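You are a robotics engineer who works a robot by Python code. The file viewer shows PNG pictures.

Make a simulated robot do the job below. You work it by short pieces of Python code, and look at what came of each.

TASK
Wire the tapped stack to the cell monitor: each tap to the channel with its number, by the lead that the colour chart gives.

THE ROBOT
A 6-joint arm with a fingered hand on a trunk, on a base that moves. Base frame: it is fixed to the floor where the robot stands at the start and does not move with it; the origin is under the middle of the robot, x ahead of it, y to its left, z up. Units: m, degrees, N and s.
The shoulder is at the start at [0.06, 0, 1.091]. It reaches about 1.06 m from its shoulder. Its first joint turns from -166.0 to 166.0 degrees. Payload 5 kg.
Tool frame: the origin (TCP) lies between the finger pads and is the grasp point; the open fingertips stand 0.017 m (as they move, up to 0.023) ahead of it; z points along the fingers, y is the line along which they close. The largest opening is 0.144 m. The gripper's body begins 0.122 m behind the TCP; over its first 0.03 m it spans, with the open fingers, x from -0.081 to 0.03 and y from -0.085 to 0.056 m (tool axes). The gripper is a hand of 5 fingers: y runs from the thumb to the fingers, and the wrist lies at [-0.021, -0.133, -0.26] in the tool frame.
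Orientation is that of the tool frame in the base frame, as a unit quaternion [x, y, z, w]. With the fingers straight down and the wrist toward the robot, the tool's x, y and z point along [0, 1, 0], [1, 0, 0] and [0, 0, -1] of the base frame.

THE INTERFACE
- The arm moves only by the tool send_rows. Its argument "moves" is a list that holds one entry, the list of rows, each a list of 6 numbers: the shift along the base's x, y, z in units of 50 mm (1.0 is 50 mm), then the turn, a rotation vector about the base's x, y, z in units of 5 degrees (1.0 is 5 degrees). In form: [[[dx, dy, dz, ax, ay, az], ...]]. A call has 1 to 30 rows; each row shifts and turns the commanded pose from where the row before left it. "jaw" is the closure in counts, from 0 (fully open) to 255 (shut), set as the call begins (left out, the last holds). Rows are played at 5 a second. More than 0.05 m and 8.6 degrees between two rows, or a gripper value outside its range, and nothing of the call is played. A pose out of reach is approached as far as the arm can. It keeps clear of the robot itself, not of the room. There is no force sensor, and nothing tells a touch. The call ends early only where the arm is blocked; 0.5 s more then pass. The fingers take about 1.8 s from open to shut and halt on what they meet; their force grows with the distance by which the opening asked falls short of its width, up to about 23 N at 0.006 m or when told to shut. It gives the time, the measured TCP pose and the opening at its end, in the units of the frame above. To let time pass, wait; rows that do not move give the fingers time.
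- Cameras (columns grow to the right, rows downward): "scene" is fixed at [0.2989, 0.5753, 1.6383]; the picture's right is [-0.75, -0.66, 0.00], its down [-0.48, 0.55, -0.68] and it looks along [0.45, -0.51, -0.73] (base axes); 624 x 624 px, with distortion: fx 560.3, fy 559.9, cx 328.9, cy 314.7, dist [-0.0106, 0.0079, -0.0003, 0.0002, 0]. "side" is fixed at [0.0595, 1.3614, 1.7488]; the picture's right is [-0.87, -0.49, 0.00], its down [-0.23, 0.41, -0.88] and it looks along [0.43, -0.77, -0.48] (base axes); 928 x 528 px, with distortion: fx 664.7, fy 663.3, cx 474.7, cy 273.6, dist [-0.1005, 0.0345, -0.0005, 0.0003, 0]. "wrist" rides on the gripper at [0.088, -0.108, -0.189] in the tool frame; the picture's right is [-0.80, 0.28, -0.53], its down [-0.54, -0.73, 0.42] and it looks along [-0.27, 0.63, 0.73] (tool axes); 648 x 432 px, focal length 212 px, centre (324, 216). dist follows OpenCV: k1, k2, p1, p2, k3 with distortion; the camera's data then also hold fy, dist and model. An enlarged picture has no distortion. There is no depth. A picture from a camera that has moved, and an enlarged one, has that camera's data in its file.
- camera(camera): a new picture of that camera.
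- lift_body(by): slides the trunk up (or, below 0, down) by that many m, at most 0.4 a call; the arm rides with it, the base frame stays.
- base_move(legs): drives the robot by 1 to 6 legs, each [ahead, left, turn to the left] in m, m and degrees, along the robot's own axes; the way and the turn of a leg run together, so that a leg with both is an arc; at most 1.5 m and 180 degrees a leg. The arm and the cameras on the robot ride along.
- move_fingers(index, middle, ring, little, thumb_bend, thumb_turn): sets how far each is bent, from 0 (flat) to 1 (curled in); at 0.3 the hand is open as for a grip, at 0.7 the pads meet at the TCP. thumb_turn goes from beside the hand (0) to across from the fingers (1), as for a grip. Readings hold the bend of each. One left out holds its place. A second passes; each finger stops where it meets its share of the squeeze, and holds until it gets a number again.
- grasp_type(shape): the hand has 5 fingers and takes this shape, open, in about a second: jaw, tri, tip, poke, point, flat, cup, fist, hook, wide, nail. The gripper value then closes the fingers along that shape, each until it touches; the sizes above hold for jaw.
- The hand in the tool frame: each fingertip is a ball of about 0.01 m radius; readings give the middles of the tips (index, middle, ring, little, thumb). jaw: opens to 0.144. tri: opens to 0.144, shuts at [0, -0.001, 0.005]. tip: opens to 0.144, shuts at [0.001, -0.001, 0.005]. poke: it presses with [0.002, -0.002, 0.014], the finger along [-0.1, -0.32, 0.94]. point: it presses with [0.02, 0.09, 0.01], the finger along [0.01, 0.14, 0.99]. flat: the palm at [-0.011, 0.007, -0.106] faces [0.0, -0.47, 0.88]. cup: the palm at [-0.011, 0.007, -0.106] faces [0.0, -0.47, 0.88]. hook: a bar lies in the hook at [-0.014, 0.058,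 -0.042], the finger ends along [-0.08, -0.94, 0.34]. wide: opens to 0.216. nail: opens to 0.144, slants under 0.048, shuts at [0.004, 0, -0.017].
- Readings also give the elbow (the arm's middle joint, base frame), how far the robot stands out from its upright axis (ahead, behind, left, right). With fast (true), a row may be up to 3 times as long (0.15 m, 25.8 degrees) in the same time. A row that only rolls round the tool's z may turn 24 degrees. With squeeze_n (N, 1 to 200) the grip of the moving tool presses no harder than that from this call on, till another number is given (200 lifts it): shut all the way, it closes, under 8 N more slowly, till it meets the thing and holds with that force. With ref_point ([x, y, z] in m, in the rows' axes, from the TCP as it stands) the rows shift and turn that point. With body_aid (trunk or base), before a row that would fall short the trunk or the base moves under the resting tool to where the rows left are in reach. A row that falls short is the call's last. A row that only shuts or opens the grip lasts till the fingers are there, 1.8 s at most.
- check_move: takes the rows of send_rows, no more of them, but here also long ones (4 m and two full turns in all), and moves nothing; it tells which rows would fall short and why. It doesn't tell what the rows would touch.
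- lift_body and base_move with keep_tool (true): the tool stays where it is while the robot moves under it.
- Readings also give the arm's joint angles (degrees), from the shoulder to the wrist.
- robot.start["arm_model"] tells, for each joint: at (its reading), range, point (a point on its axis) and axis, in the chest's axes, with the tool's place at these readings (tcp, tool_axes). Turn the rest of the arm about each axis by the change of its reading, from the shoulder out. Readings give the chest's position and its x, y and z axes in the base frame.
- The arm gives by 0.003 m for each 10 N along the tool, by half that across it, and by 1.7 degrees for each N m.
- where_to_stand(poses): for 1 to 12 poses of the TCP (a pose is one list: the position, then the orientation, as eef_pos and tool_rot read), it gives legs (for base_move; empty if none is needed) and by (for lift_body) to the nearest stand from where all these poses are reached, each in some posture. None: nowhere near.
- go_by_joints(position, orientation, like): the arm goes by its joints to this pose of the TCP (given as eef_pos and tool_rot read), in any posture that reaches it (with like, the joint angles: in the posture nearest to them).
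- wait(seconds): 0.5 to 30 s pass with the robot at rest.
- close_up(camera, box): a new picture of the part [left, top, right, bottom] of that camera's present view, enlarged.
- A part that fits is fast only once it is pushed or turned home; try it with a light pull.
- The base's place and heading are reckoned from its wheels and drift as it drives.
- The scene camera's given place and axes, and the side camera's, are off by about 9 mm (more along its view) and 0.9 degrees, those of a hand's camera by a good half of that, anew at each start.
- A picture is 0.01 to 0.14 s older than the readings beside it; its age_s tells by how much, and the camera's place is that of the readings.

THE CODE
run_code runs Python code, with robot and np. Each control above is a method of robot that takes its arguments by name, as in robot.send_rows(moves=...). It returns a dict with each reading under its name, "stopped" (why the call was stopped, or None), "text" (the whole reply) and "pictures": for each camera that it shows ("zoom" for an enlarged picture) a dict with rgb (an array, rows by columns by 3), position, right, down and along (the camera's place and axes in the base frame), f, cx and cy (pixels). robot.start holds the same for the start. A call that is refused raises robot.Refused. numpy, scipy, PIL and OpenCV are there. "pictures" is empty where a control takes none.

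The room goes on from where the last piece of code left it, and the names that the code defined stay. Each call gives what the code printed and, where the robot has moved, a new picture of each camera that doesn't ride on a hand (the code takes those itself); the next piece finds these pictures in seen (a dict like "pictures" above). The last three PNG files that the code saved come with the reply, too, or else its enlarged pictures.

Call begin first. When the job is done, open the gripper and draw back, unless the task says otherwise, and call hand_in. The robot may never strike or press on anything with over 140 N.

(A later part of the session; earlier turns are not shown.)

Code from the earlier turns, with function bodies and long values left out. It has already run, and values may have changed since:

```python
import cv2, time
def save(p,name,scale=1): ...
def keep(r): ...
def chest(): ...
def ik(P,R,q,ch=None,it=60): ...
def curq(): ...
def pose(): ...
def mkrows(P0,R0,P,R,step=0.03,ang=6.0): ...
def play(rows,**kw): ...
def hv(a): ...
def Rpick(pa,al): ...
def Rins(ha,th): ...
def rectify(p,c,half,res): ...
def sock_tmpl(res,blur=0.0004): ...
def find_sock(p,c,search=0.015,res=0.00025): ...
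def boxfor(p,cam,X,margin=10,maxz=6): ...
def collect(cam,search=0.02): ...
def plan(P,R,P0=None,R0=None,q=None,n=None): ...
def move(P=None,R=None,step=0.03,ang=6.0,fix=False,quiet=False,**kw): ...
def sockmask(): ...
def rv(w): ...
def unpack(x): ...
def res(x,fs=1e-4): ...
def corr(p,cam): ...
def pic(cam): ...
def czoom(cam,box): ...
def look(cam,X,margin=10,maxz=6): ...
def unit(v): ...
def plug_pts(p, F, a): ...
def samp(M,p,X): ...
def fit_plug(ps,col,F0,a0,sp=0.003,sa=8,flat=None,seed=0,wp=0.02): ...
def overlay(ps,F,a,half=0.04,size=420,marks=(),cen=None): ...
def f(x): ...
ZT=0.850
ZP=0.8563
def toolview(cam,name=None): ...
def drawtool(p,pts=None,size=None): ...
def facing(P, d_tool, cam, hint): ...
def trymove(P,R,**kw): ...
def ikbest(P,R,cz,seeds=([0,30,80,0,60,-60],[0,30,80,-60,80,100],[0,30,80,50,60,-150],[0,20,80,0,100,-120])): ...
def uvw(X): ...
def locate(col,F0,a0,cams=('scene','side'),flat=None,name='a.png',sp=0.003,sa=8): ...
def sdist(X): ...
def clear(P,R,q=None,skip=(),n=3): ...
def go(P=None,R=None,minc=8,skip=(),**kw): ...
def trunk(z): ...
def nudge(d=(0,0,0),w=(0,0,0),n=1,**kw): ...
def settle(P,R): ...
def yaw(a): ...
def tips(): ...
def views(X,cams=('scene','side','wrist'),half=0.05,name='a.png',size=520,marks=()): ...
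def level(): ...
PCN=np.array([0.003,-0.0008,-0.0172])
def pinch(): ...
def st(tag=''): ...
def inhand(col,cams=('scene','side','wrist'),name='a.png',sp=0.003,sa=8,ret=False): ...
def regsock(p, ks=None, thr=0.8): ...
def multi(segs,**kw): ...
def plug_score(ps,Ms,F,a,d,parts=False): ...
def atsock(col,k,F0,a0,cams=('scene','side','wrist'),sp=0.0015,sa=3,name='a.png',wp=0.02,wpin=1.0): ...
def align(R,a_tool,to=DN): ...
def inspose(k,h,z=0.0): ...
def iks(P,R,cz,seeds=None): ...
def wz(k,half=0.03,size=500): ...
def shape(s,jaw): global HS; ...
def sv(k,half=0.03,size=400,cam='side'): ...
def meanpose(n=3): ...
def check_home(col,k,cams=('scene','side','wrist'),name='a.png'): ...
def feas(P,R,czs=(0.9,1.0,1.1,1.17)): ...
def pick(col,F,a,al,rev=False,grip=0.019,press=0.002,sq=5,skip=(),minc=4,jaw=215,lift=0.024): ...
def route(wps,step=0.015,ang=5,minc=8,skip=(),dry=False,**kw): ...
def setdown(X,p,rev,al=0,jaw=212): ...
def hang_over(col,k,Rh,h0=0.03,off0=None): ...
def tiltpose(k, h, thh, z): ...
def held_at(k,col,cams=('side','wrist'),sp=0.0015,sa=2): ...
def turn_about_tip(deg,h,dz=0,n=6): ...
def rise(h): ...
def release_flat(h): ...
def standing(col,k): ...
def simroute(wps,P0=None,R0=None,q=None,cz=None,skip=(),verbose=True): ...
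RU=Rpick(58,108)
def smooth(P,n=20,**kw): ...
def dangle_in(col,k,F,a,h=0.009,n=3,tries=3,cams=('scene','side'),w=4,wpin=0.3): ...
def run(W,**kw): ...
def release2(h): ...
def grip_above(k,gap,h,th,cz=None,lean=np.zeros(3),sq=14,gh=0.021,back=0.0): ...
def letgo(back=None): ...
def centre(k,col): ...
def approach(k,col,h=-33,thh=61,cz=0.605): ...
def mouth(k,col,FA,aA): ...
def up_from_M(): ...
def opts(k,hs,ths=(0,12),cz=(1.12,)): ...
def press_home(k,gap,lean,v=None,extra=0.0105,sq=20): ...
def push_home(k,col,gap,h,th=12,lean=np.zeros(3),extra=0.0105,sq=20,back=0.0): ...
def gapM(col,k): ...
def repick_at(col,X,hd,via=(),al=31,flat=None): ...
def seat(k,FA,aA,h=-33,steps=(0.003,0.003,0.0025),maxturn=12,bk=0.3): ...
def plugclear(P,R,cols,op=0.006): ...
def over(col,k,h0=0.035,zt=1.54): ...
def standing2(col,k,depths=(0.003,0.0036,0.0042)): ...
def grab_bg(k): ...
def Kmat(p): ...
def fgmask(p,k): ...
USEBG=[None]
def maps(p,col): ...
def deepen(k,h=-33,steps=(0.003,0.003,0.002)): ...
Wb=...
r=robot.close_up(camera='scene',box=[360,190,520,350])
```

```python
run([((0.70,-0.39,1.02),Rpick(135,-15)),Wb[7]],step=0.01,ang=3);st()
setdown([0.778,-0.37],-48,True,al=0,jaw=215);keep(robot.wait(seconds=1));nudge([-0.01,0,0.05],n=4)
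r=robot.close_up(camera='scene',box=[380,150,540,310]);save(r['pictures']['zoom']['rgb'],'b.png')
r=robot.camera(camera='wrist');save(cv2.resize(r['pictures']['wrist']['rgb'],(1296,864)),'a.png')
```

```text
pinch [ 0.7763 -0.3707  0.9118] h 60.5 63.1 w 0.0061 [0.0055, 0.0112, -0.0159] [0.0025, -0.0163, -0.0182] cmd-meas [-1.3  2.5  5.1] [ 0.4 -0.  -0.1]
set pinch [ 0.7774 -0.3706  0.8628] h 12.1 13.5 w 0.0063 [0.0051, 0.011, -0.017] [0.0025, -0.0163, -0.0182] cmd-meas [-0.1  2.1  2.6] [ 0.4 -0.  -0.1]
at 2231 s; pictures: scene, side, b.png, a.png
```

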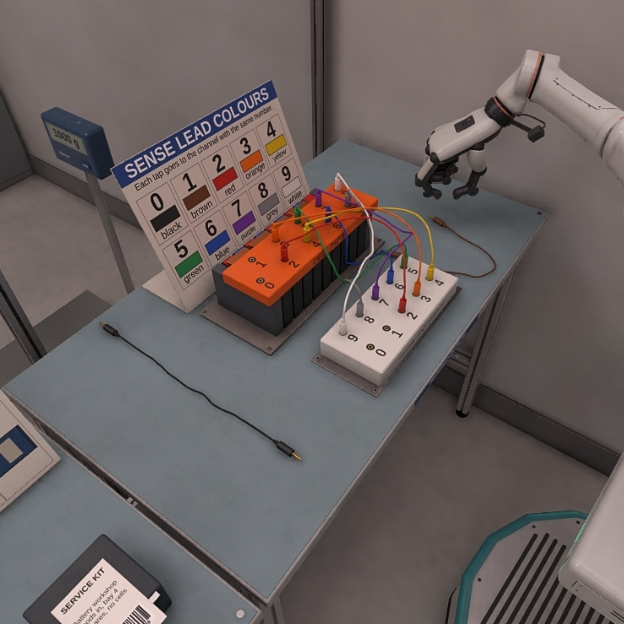

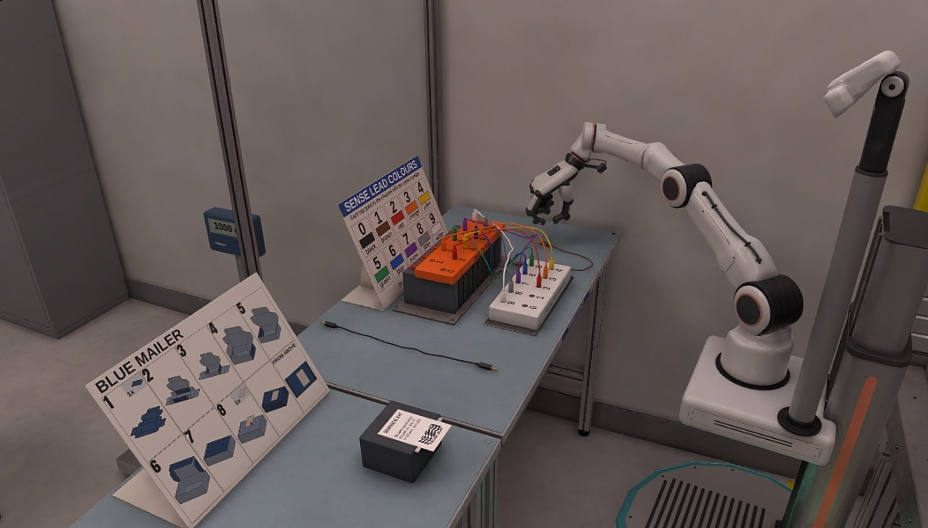

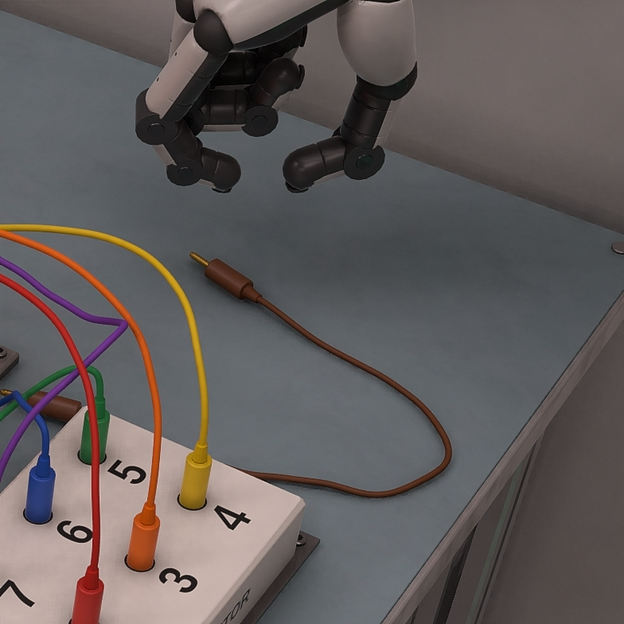

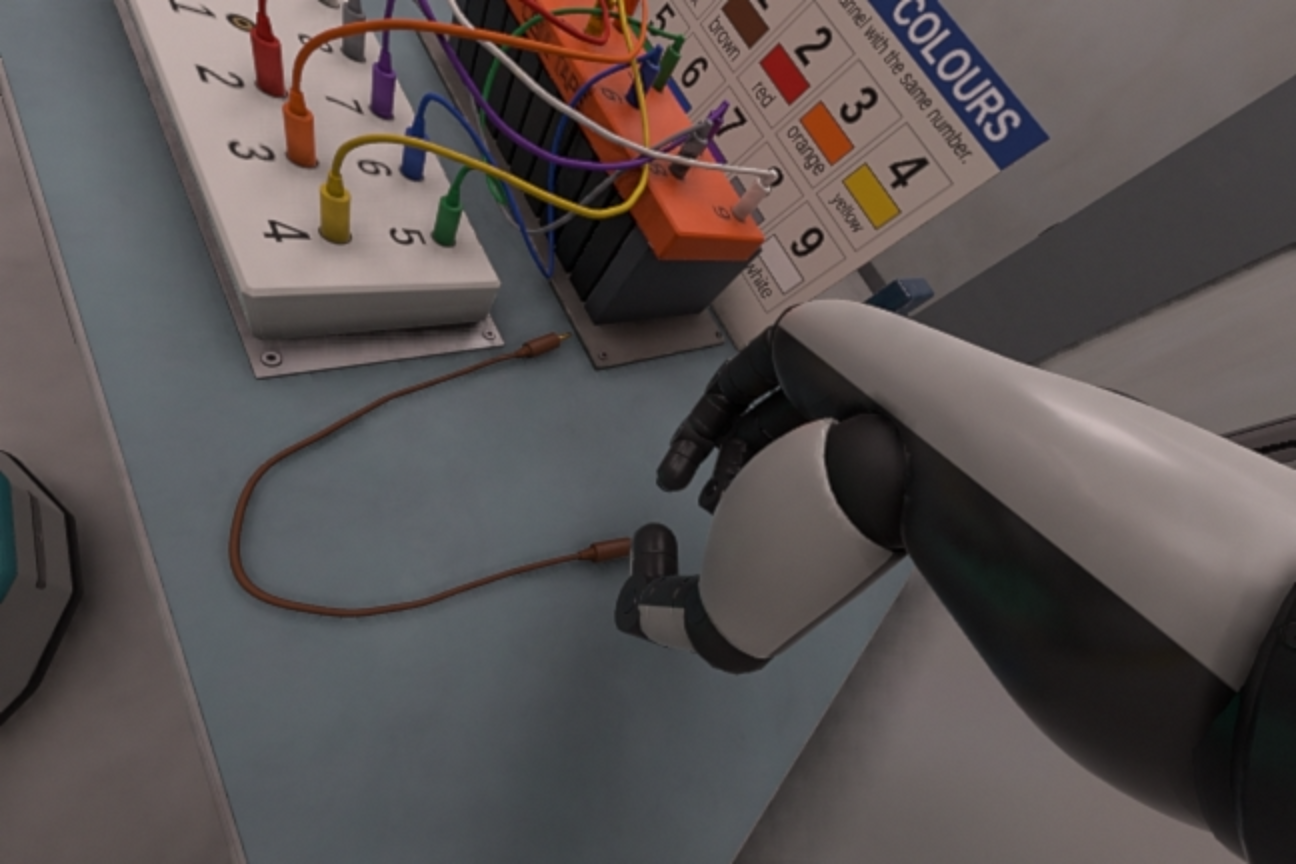

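```python
Wt=[((0.76,-0.37,1.08),Rpick(110,0)),((0.76,-0.37,1.12),Rpick(50,15)),((0.76,-0.37,1.05),Rpick(-5,31))]
print(simroute(Wt));run(Wt)
F,a=locate('brown',np.array([0.795,-0.375,ZP]),hv(-8),cams=('scene','side','wrist'),flat=ZP,name='b.png',sp=0.008,sa=12)
F,a=locate('brown',F,a,cams=('scene','side','wrist'),flat=ZP,name='b.png')
R=Rpick(yaw(a),31);G=F-0.021*a;G[2]=ZT+0.012;P=G-R@PCN;print(clear(P,R,skip=('table',)),iks(P,R,1.0));st()
```

```text
[ 0.76 -0.37  1.08] [ 36.  42.  39.   3.  93. -84.] True step 4 minJ5 92 (103, 'wrist', 'wall')
[ 0.76 -0.37  1.12] [32. 24. 64. -9. 62. -5.] True step 6 minJ5 62 (143, 'lMCP', 'wall')
[ 0.76 -0.37  1.05] [ 19.  17.  88. -57.  53.  96.] True step 8 minJ5 46 (145, 'tIP', 'lid')
True
brown F [ 0.7947 -0.3795  0.8566] yaw -10.9 elev 0.1 [(0.87, 0.68), (0.84, 0.46), (0.73, 0.17)]
brown F [ 0.7949 -0.3795  0.8566] yaw -10.9 elev 0.2 [(0.87, 0.67), (0.84, 0.45), (0.72, 0.17)]
[(80, 'wrist', 'M4'), (91, 'cam', 'lid'), (96, 'heel', 'monitor')] [array([ 17.4482,  33.8093,  92.938 , 126.989 , -44.1066, -26.0186]), array([ 17.4543,  33.8126,  92.9169, -75.9071,  44.1016, 131.0483])]
 pinch [ 0.7526 -0.3699  1.0648] h 214.2 215.4 w 0.023 [0.0038, 0.0213, -0.0167] [0.0039, -0.0232, -0.0183] cmd-meas [1.8 1.4 2.2] [ 0.3  0.1 -0.2]
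at 2239 s; pictures: scene, side, b.png
```

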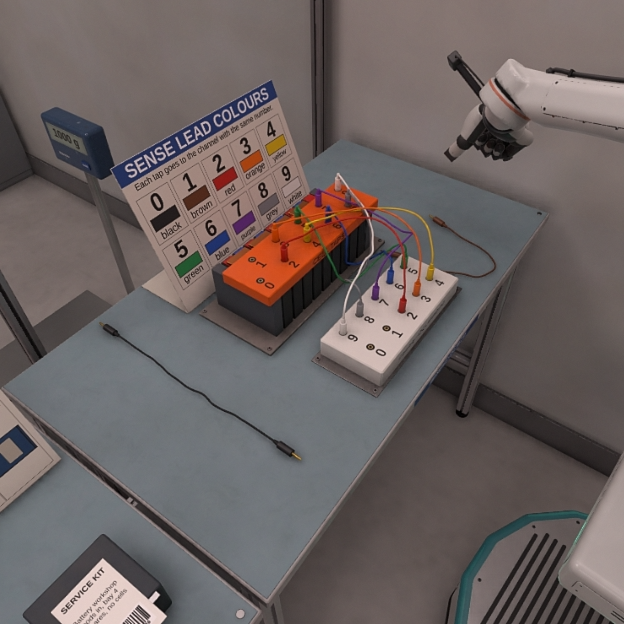

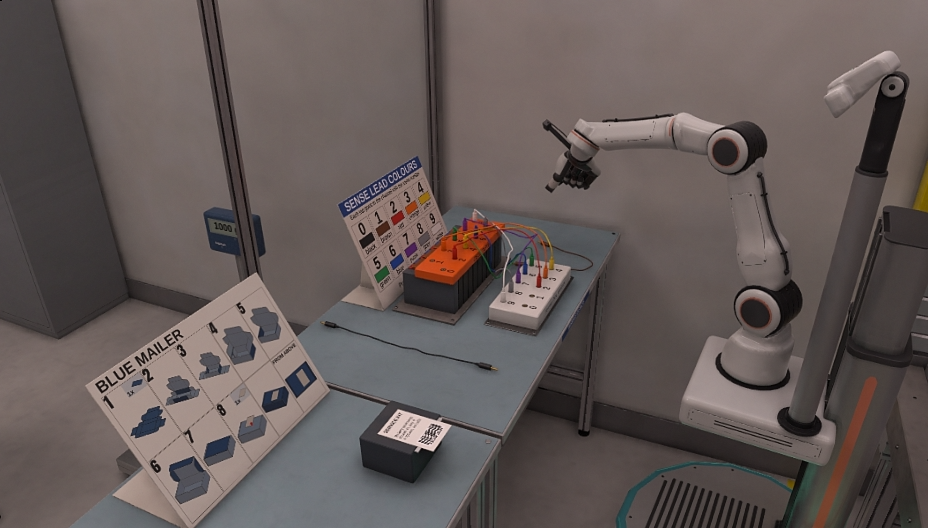

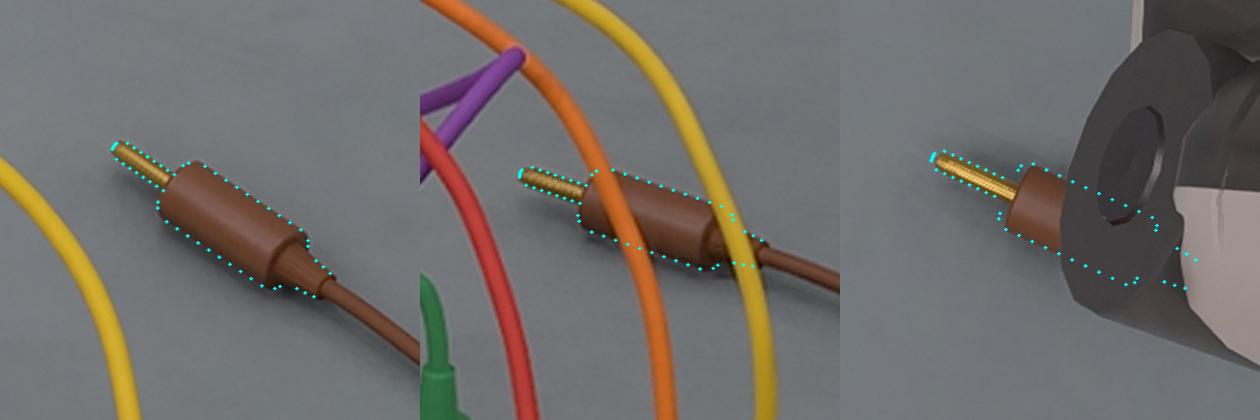

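```python
grab_bg('T1')
pick('brown',F,a,31,grip=0.021,press=0.0025)
```

```text
clear [(80, 'wrist', 'M4'), (92, 'cam', 'lid')]
down pinch [ 0.7747 -0.3762  0.8617] h 11.0 12.4 w 0.0239 [0.0038, 0.0213, -0.0167] [0.0039, -0.0232, -0.0183] cmd-meas [0.9 1.5 0.6] [-0.  -0.2 -0.2]
shut pinch [ 0.7774 -0.3732  0.8613] h 10.6 12.1 w 0.0148 [0.0041, 0.0146, -0.0158] [0.0034, -0.02, -0.018] cmd-meas [-1.2  0.1  0.4] [-0.1 -0.2 -0.2]
up pinch [ 0.7759 -0.3722  0.8839] h 32.8 35.0 w 0.0053 [0.0049, 0.0101, -0.0149] [0.004, -0.0176, -0.018] cmd-meas [1.3 0.1 1.8] [ 0.1 -0.4 -0. ]
inhand F [17.4 -2.5 -0.8] theta 59.8 side -5.8 grip at -18.9 off [ 3.3 -3.2 -6.3] w 0.0053 [(0.66, 0.15), (0.42, 0.23), (1.12, 0.41)]
at 2249 s; pictures: scene, side, a.png
```

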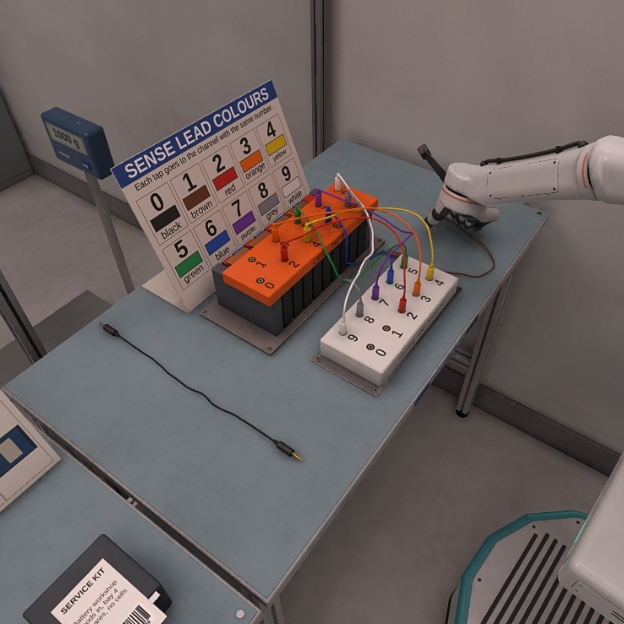

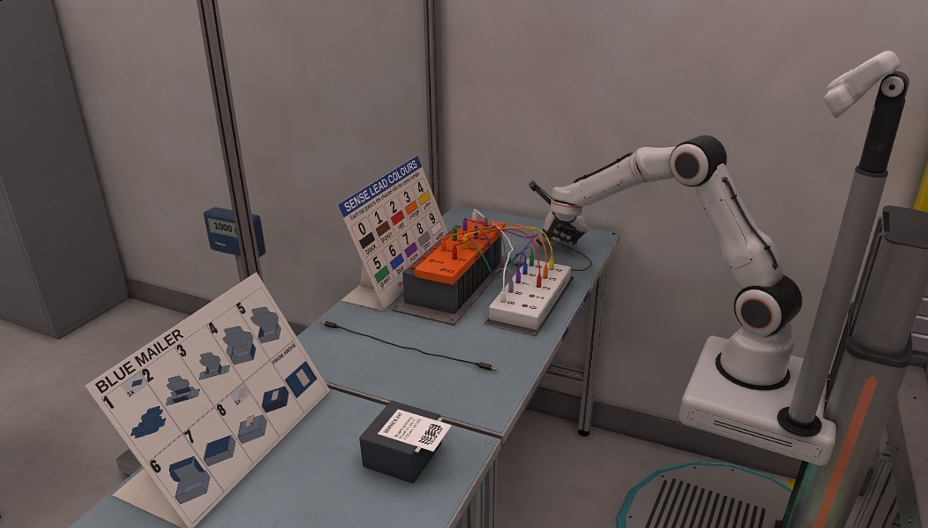

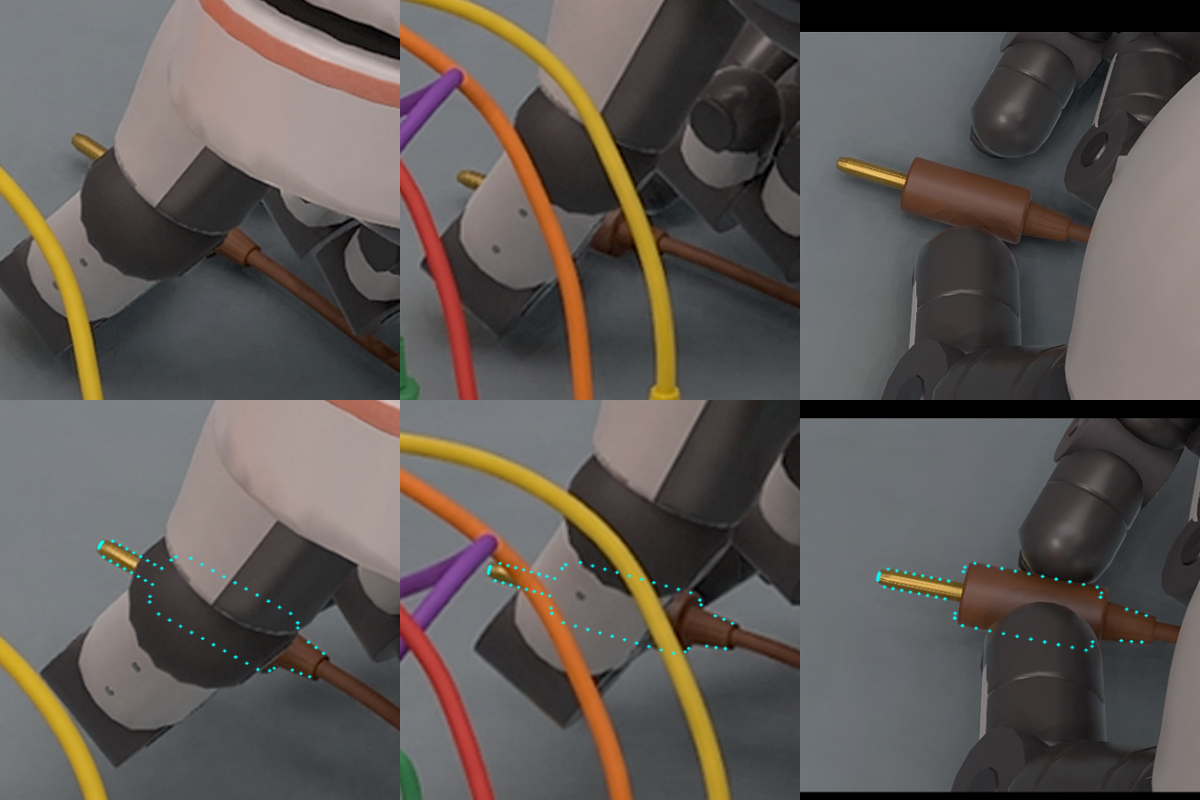

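```python
Wl=[([0.78,-0.37,0.97],Rpick(20,30)),([0.78,-0.36,1.05],Rpick(52,35)),([0.77,-0.35,1.14],Rpick(56,75)),([0.76,-0.345,1.22],Rpick(54,104)),([0.76,-0.335,1.275],Rpick(54,108)),([0.76,-0.325,1.32],Rpick(54,108))]
print(simroute(Wl))
run(Wl[:2],step=0.012,ang=4);inhand('brown',name='b.png');st()
```

```text
[ 0.78 -0.37  0.97] [ 27.  21.  93. -26.  24.  64.] True step 16 minJ5 24 (37, 'tIP', 'table')
[ 0.78 -0.36  1.05] [ 38.  25.  78.  29.  49. -24.] True step 15 minJ5 23 (128, 'tIP', 'lid')
[ 0.77 -0.35  1.14] [ 47.  29.  81.  66.  73. -47.] True step 5 minJ5 51 (100, 'wrist', 'wall')
[ 0.76  -0.345  1.22 ] [ 46.  29.  90.  89.  85. -51.] True step 3 minJ5 75 (100, 'wrist', 'wall')
[ 0.76  -0.335  1.275] [ 45.  25.  89.  93.  83. -46.] True step 3 minJ5 83 (129, 'wrist', 'wall')
[ 0.76  -0.325  1.32 ] [ 44.  22.  87.  93.  80. -40.] True step 3 minJ5 80 (142, 'wrist', 'wall')
True
inhand F [16.2 -3.6 -3.8] theta 61.5 side -2.6 grip at -16.5 off [ 2.9  0.2 -5.3] w 0.0051 [(0.99, 0.37), (0.81, 0.36), (0.87, 0.59)]
 pinch [ 0.7752 -0.3634  1.0645] h 213.8 215.1 w 0.0051 [0.0051, 0.0115, -0.0158] [0.0041, -0.0168, -0.0182] cmd-meas [-1.   0.3  2.1] [0.1 0.  0. ]
at 2254 s; pictures: scene, side, b.png
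```

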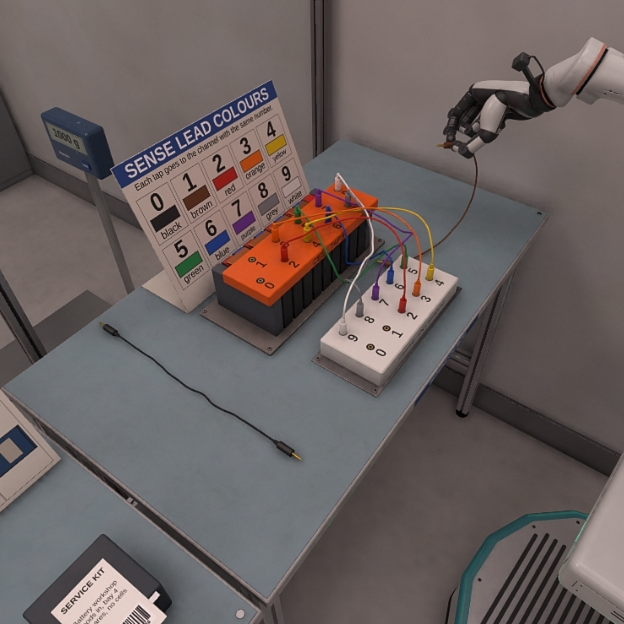

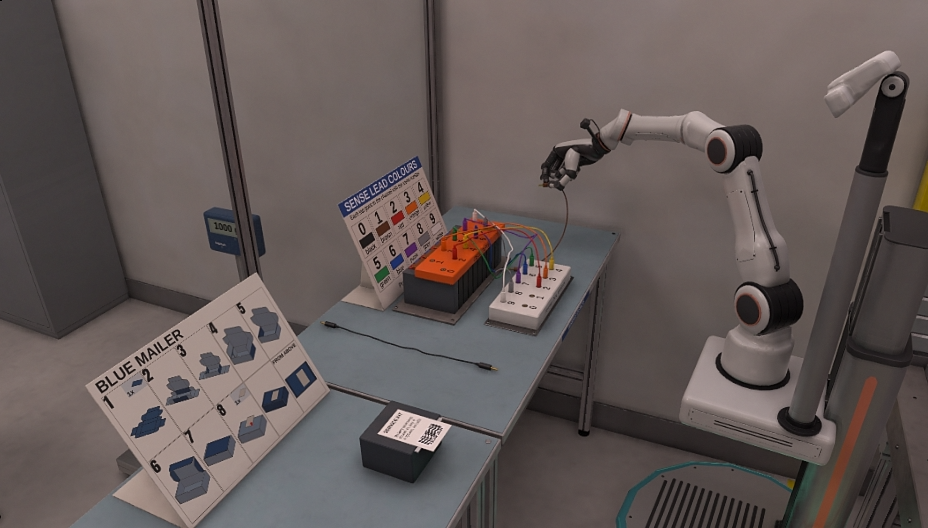

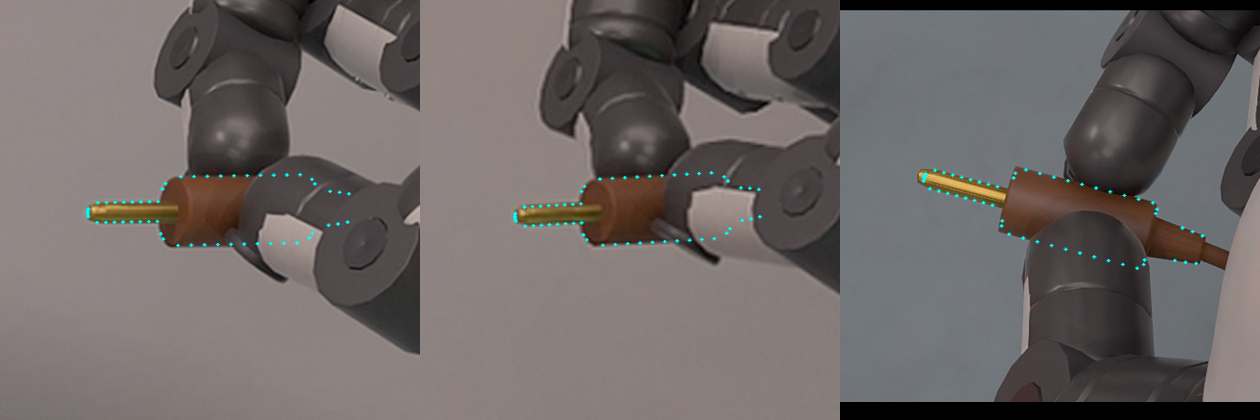

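```python
run(Wl[2:4],step=0.012,ang=4);r1=robot.close_up(camera='scene',box=[350,160,500,310])['pictures']['zoom']['rgb']
run(Wl[4:5],step=0.006);r2=robot.close_up(camera='scene',box=[350,160,500,310])['pictures']['zoom']['rgb'];save(np.hstack([r1,r2]),'b.png');st()
```

```text
pinch [ 0.7483 -0.3493  1.2723] h 423.2 421.5 w 0.0051 [0.0051, 0.0115, -0.0158] [0.0041, -0.0168, -0.0182] cmd-meas [-0.7  1.6  1.9] [ 0.2 -0.1 -0.2]
at 2262 s; pictures: scene, side, b.png
```

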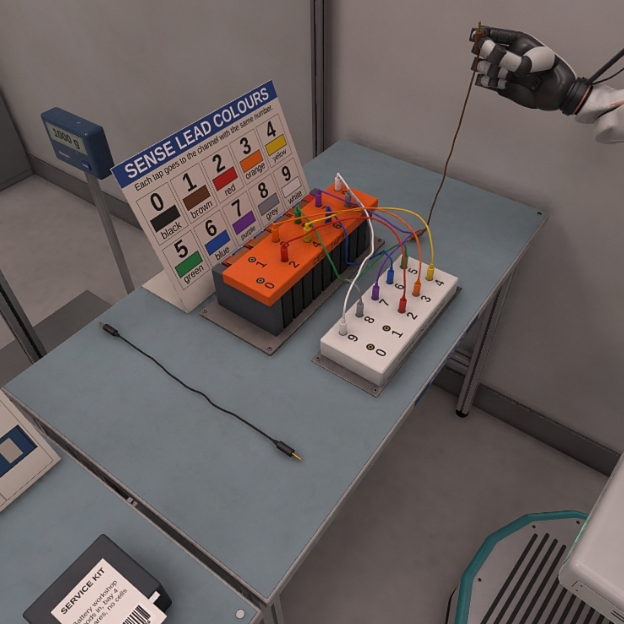

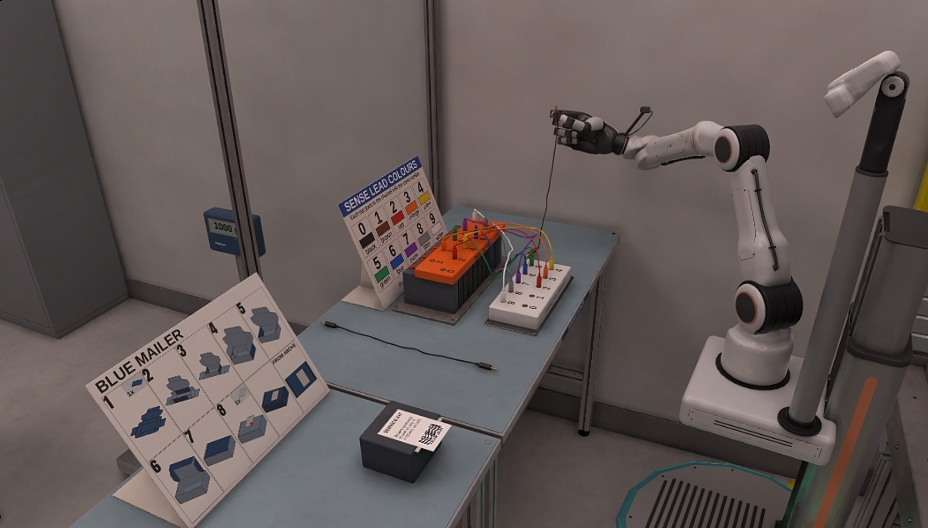

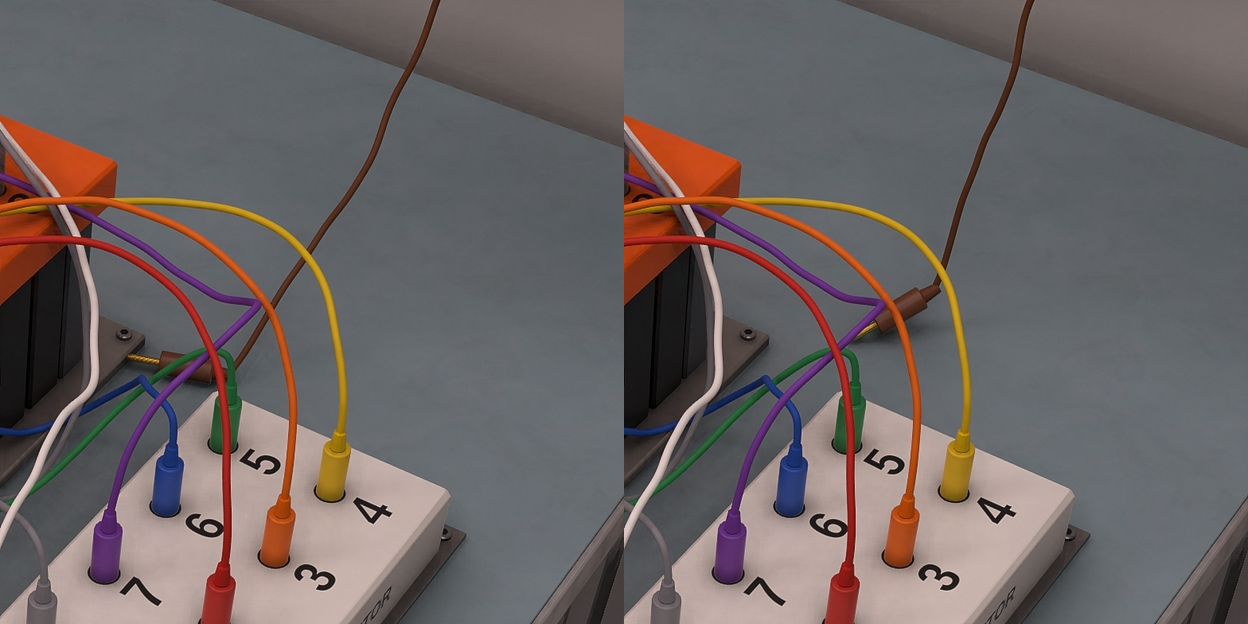

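```python
run(Wl[5:],step=0.005);smooth([0.76,-0.325,1.44],9);trunk(1.08);smooth([0.77,-0.31,1.56],9)
run([([0.85,-0.08,1.56],RU)],step=0.015,ang=2);run([([0.895,0.08,1.55],RU)],step=0.012)
USEBG[0]='T1'
FB,aB=over('brown','T1')
```

```text
[ 0.76  -0.325  1.44 ] [ 44.  20.  74.  88.  72. -21.] (142, 'arm', 'wall')
[ 0.77 -0.31  1.56] [ 42.  20.  67.  86.  68. -13.] (144, 'arm', 'wall')
[0.9048 0.0964 1.54  ] [ -1.  19.  71. 121.  27. -32.] (368, 'lMCP', 'chart')
[0.9048 0.0964 1.4668] [ -1.  19.  81. 134.  35. -50.] (312, 'lPIP', 'chart')
T1 tip-socket [-6.   -4.35 34.96] tilt [-0.1  0.1] [(0.45, 0.95), (0.17, 0.86)] []
T1 tip-socket [-5.86 -4.55 34.85] tilt [-0.  0.] [(0.46, 0.94), (0.17, 0.86)] []
 pinch [0.891  0.0825 1.4648] h 615.5 614.0 w 0.0046 [0.005, 0.0101, -0.0163] [0.0041, -0.0168, -0.0182] cmd-meas [1.5 0.6 1.1] [0.4 0.1 0.1]
at 2295 s; pictures: scene, side, a.png
```

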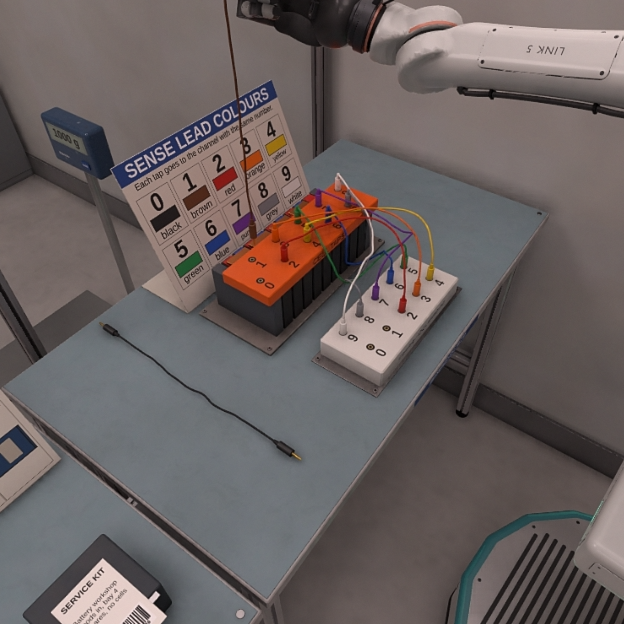

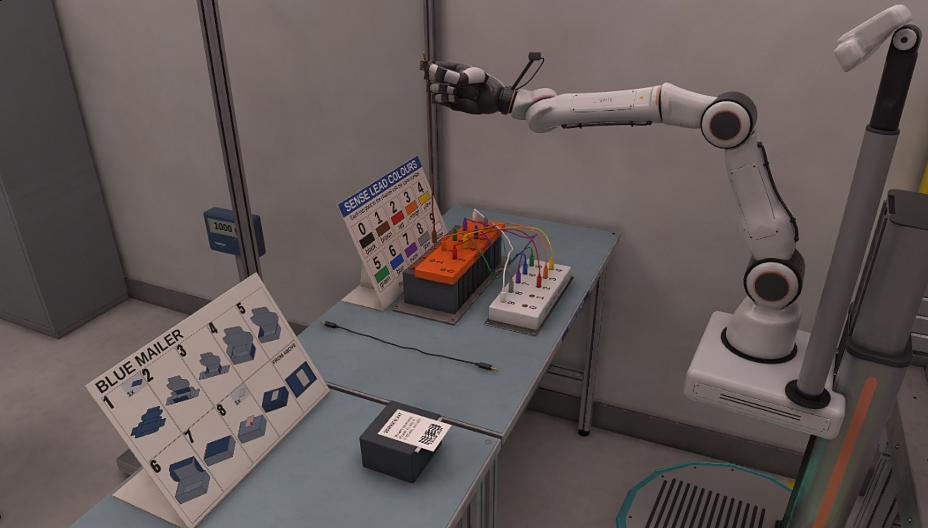

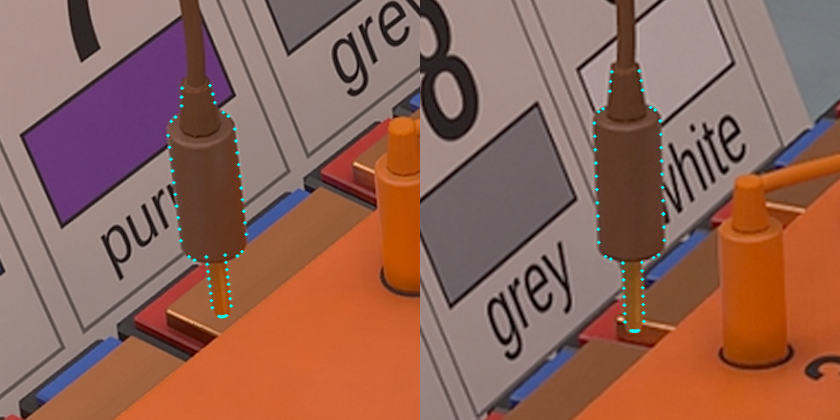

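```python
FB,aB=dangle_in('brown','T1',FB,aB,tries=2,wpin=0.5,w=3);st()
```

```text
T1 tip-socket [-0.04 -0.15  9.6 ] tilt [-0.1  0.2] [(0.7, 0.79), (0.7, 0.75)] []
T1 tip-socket [-0.43 -1.96  8.69] tilt [-0.1  0.2] [(0.69, 0.82), (0.72, 0.69)] []
T1 tip-socket [0.36 0.09 8.04] tilt [-0.1  0.1] [(0.7, 0.82), (0.7, 0.7)] []
T1 tip-socket [-0.68  0.81 -3.59] tilt [ 1.4 -1.4] [(0.23, 0.77), (0.56, 0.67)] []
IN [-0.012  -0.0146 -0.4543]
 pinch [0.8972 0.0881 1.4219] h 572.6 571.1 w 0.0046 [0.005, 0.0101, -0.0163] [0.0041, -0.0168, -0.0182] cmd-meas [ 1.3  0.7 -2.3] [ 0.3  0.  -0. ]
at 2319 s; pictures: scene, side, a.png
```

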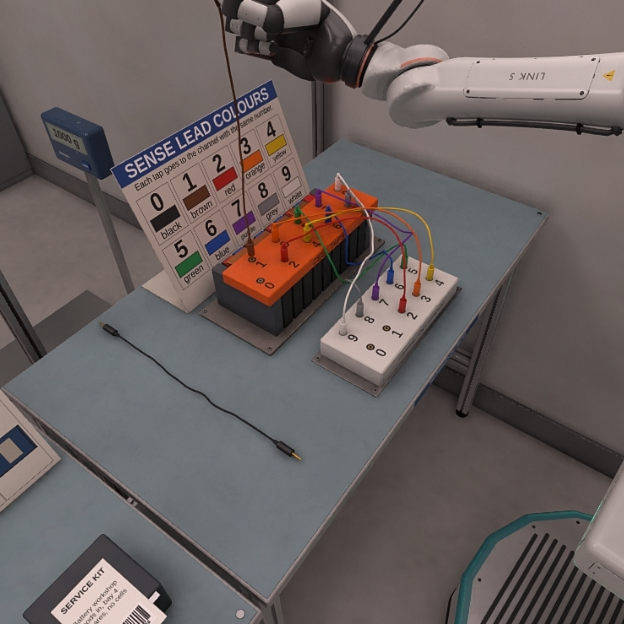

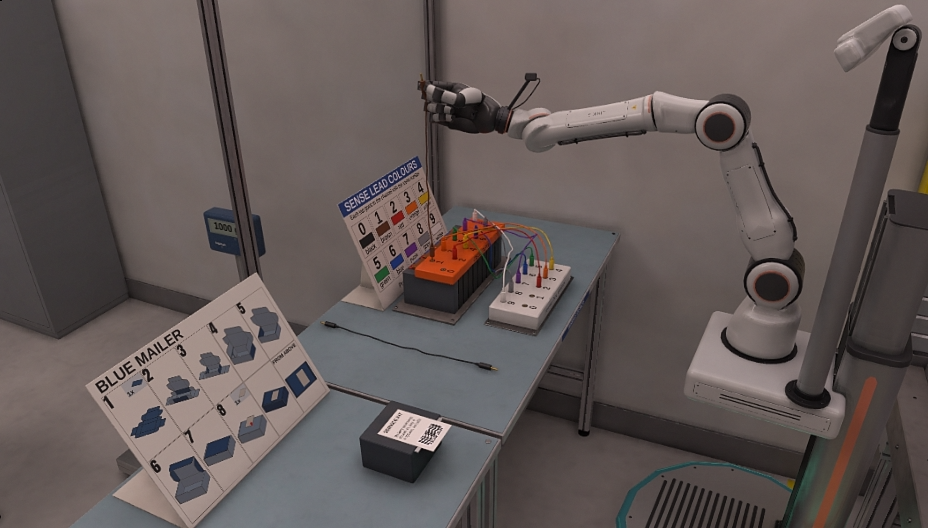

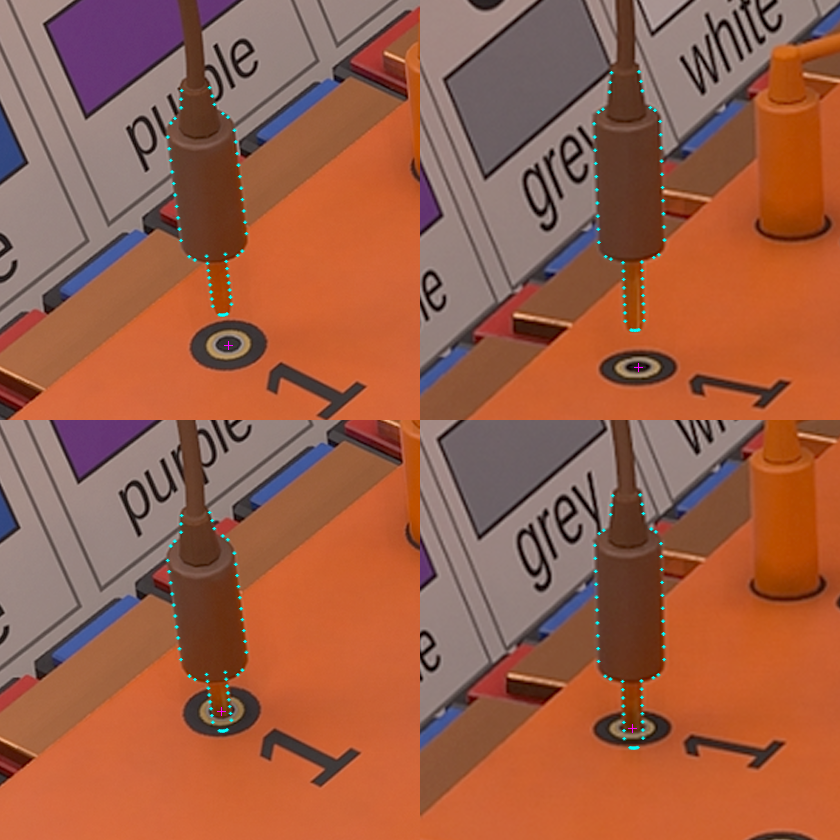

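```python
USEBG[0]=None
W=[([0.89,0.085,1.36],Rpick(58,102)),([0.87,0.075,1.28],Rpick(60,75)),([0.825,0.06,1.20],Rpick(90,25)),([0.76,0.045,1.15],Rins(-45,15)),0.91,([0.71,0.03,1.08],Rins(-38,38)),0.74,([0.66,0.015,1.0],Rins(-35,50)),0.66]
run(W);st();r=inhand('brown',cams=('side','wrist'))
print(clear(*inspose('M1',-33,-0.008)),clear(*tiltpose('M1',-33,60,0.0)))
```

```text
pinch [0.6456 0.0208 1.0077] h 157.0 158.4 w 0.0027 [0.0046, 0.0103, -0.0157] [0.0042, -0.0169, -0.0174] cmd-meas [0. 0. 0.] [0. 0. 0.]
inhand F [16.7 -3.6 -1. ] theta 67.6 side -0.0 grip at -17.3 off [ 3.7  0.2 -8.9] w 0.0027 [(0.95, 0.13), (1.11, 0.3)]
[(15, 'itip', 'monitor'), (16, 'tIP', 'monitor'), (18, 'ttip', 'monitor')] [(22, 'tIP', 'M2'), (24, 'itip', 'monitor'), (25, 'tIP', 'monitor')]
at 2339 s; pictures: scene, side, a.png
```

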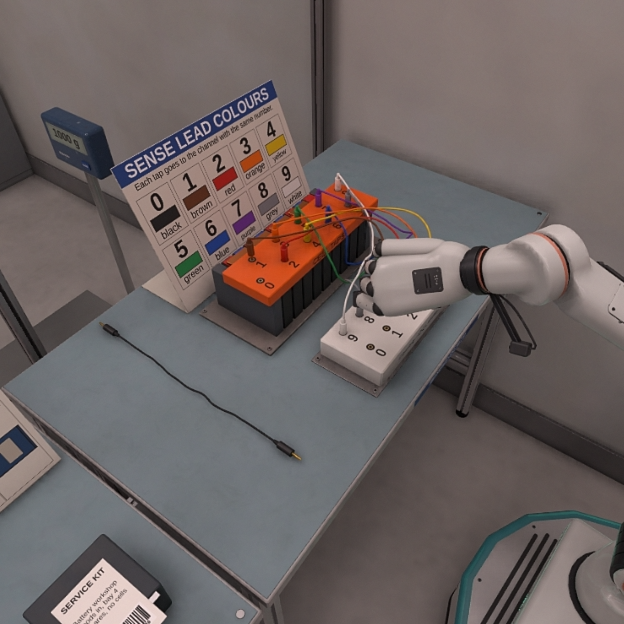

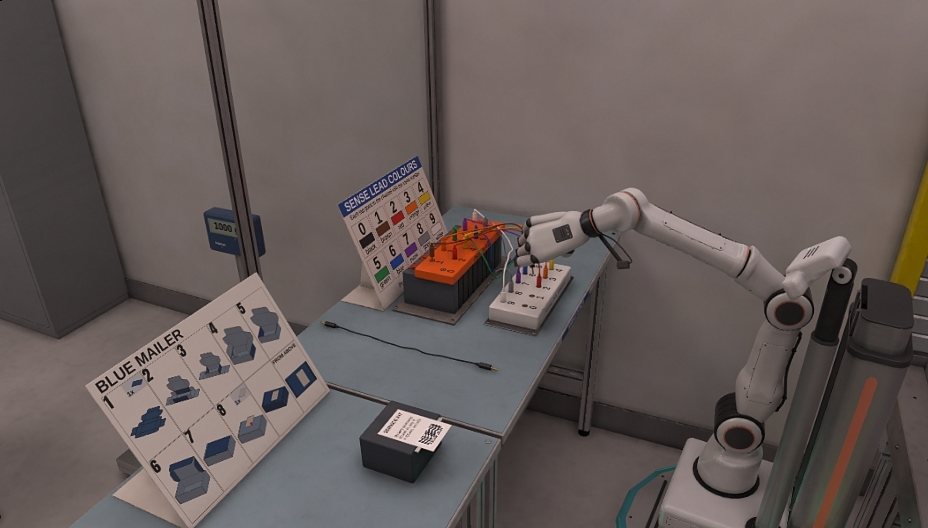

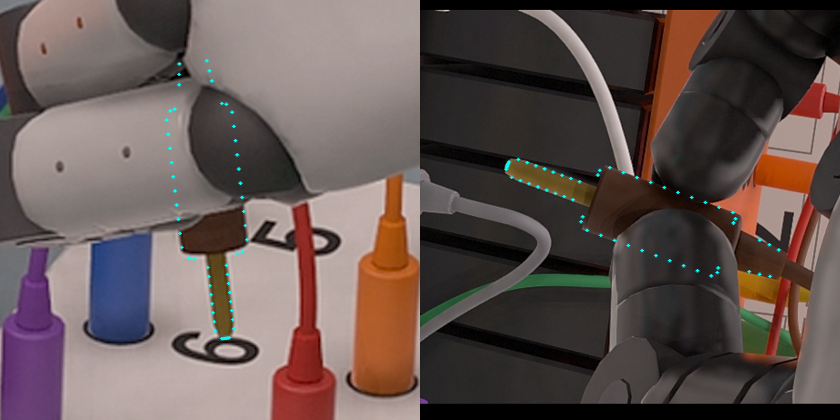

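```python
FA,aA=approach('M1','brown',thh=61);st()
```

```text
M1 tip-socket [-1.58 -0.55  5.76] tilt [-5.3  2.2] [(0.3, 0.03), (1.14, 0.32)] [[('M1', 0.92)]]
kin [-0.64  0.23  6.2 ]
M1 tip-socket [-0.85 -0.39  3.47] tilt [-5.7  2.3] [(0.25, 0.03), (1.14, 0.33)] [[('M1', 0.93)]]
kin [0.06 0.03 3.9 ]
 pinch [0.651  0.0015 0.935 ] h 84.4 85.5 w 0.0022 [0.0046, 0.0103, -0.0157] [0.004, -0.0178, -0.0167] cmd-meas [ 1.1  0.5 -0.6] [-0.  -0.3  0.3]
 pinch [0.651  0.0015 0.935 ] h 84.4 85.5 w 0.0022 [0.0046, 0.0103, -0.0157] [0.004, -0.0178, -0.0167] cmd-meas [ 1.1  0.5 -0.6] [-0.  -0.3  0.3]
at 2345 s; pictures: scene, side, a.png
```

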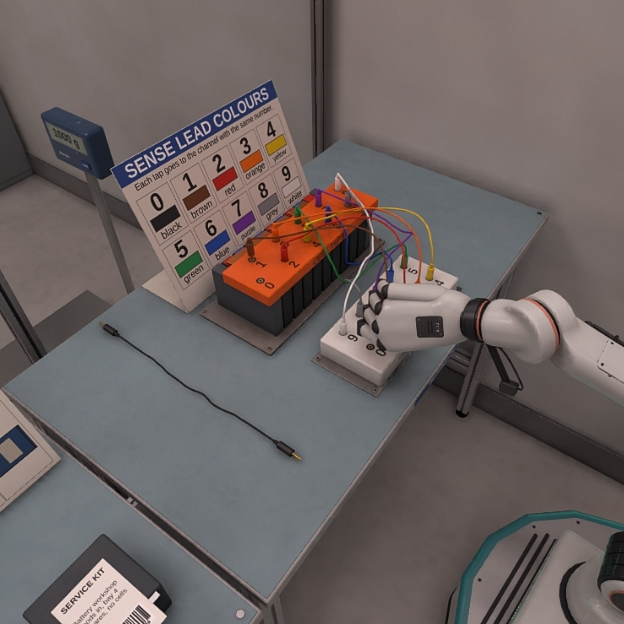

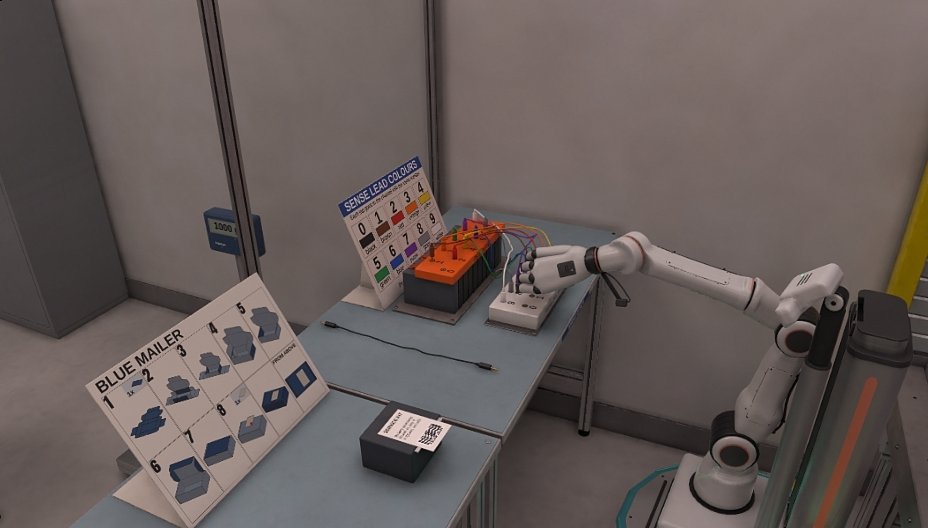

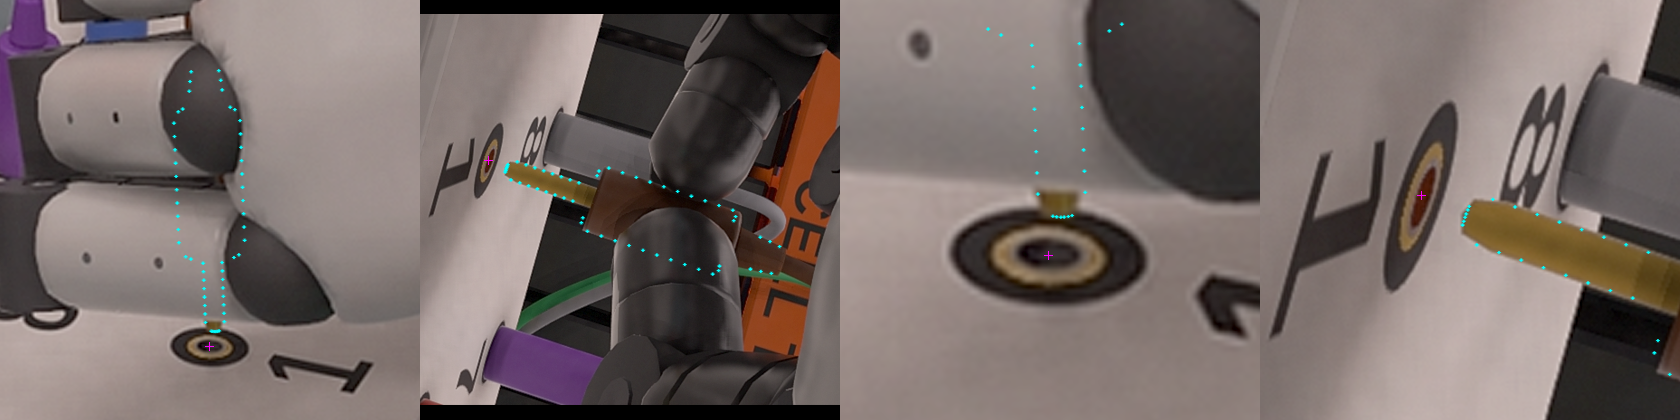

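```python
FA,aA=mouth('M1','brown',FA,aA);st()
```

```text
M1 tip-socket [ 3.43 -0.02 -2.32] tilt [-5.4  2.2] [(0.11, 0.03), (1.02, 0.32)] [[('M1', 0.88)]]
kin [ 2.26  0.83 -2.4 ]
 pinch [0.6532 0.0023 0.9287] h 78.1 79.2 w 0.0022 [0.0046, 0.0103, -0.0157] [0.004, -0.0178, -0.0167] cmd-meas [-0.4  0.   0.5] [-0.  -0.3  0.3]
at 2347 s; pictures: scene, side, a.png
```

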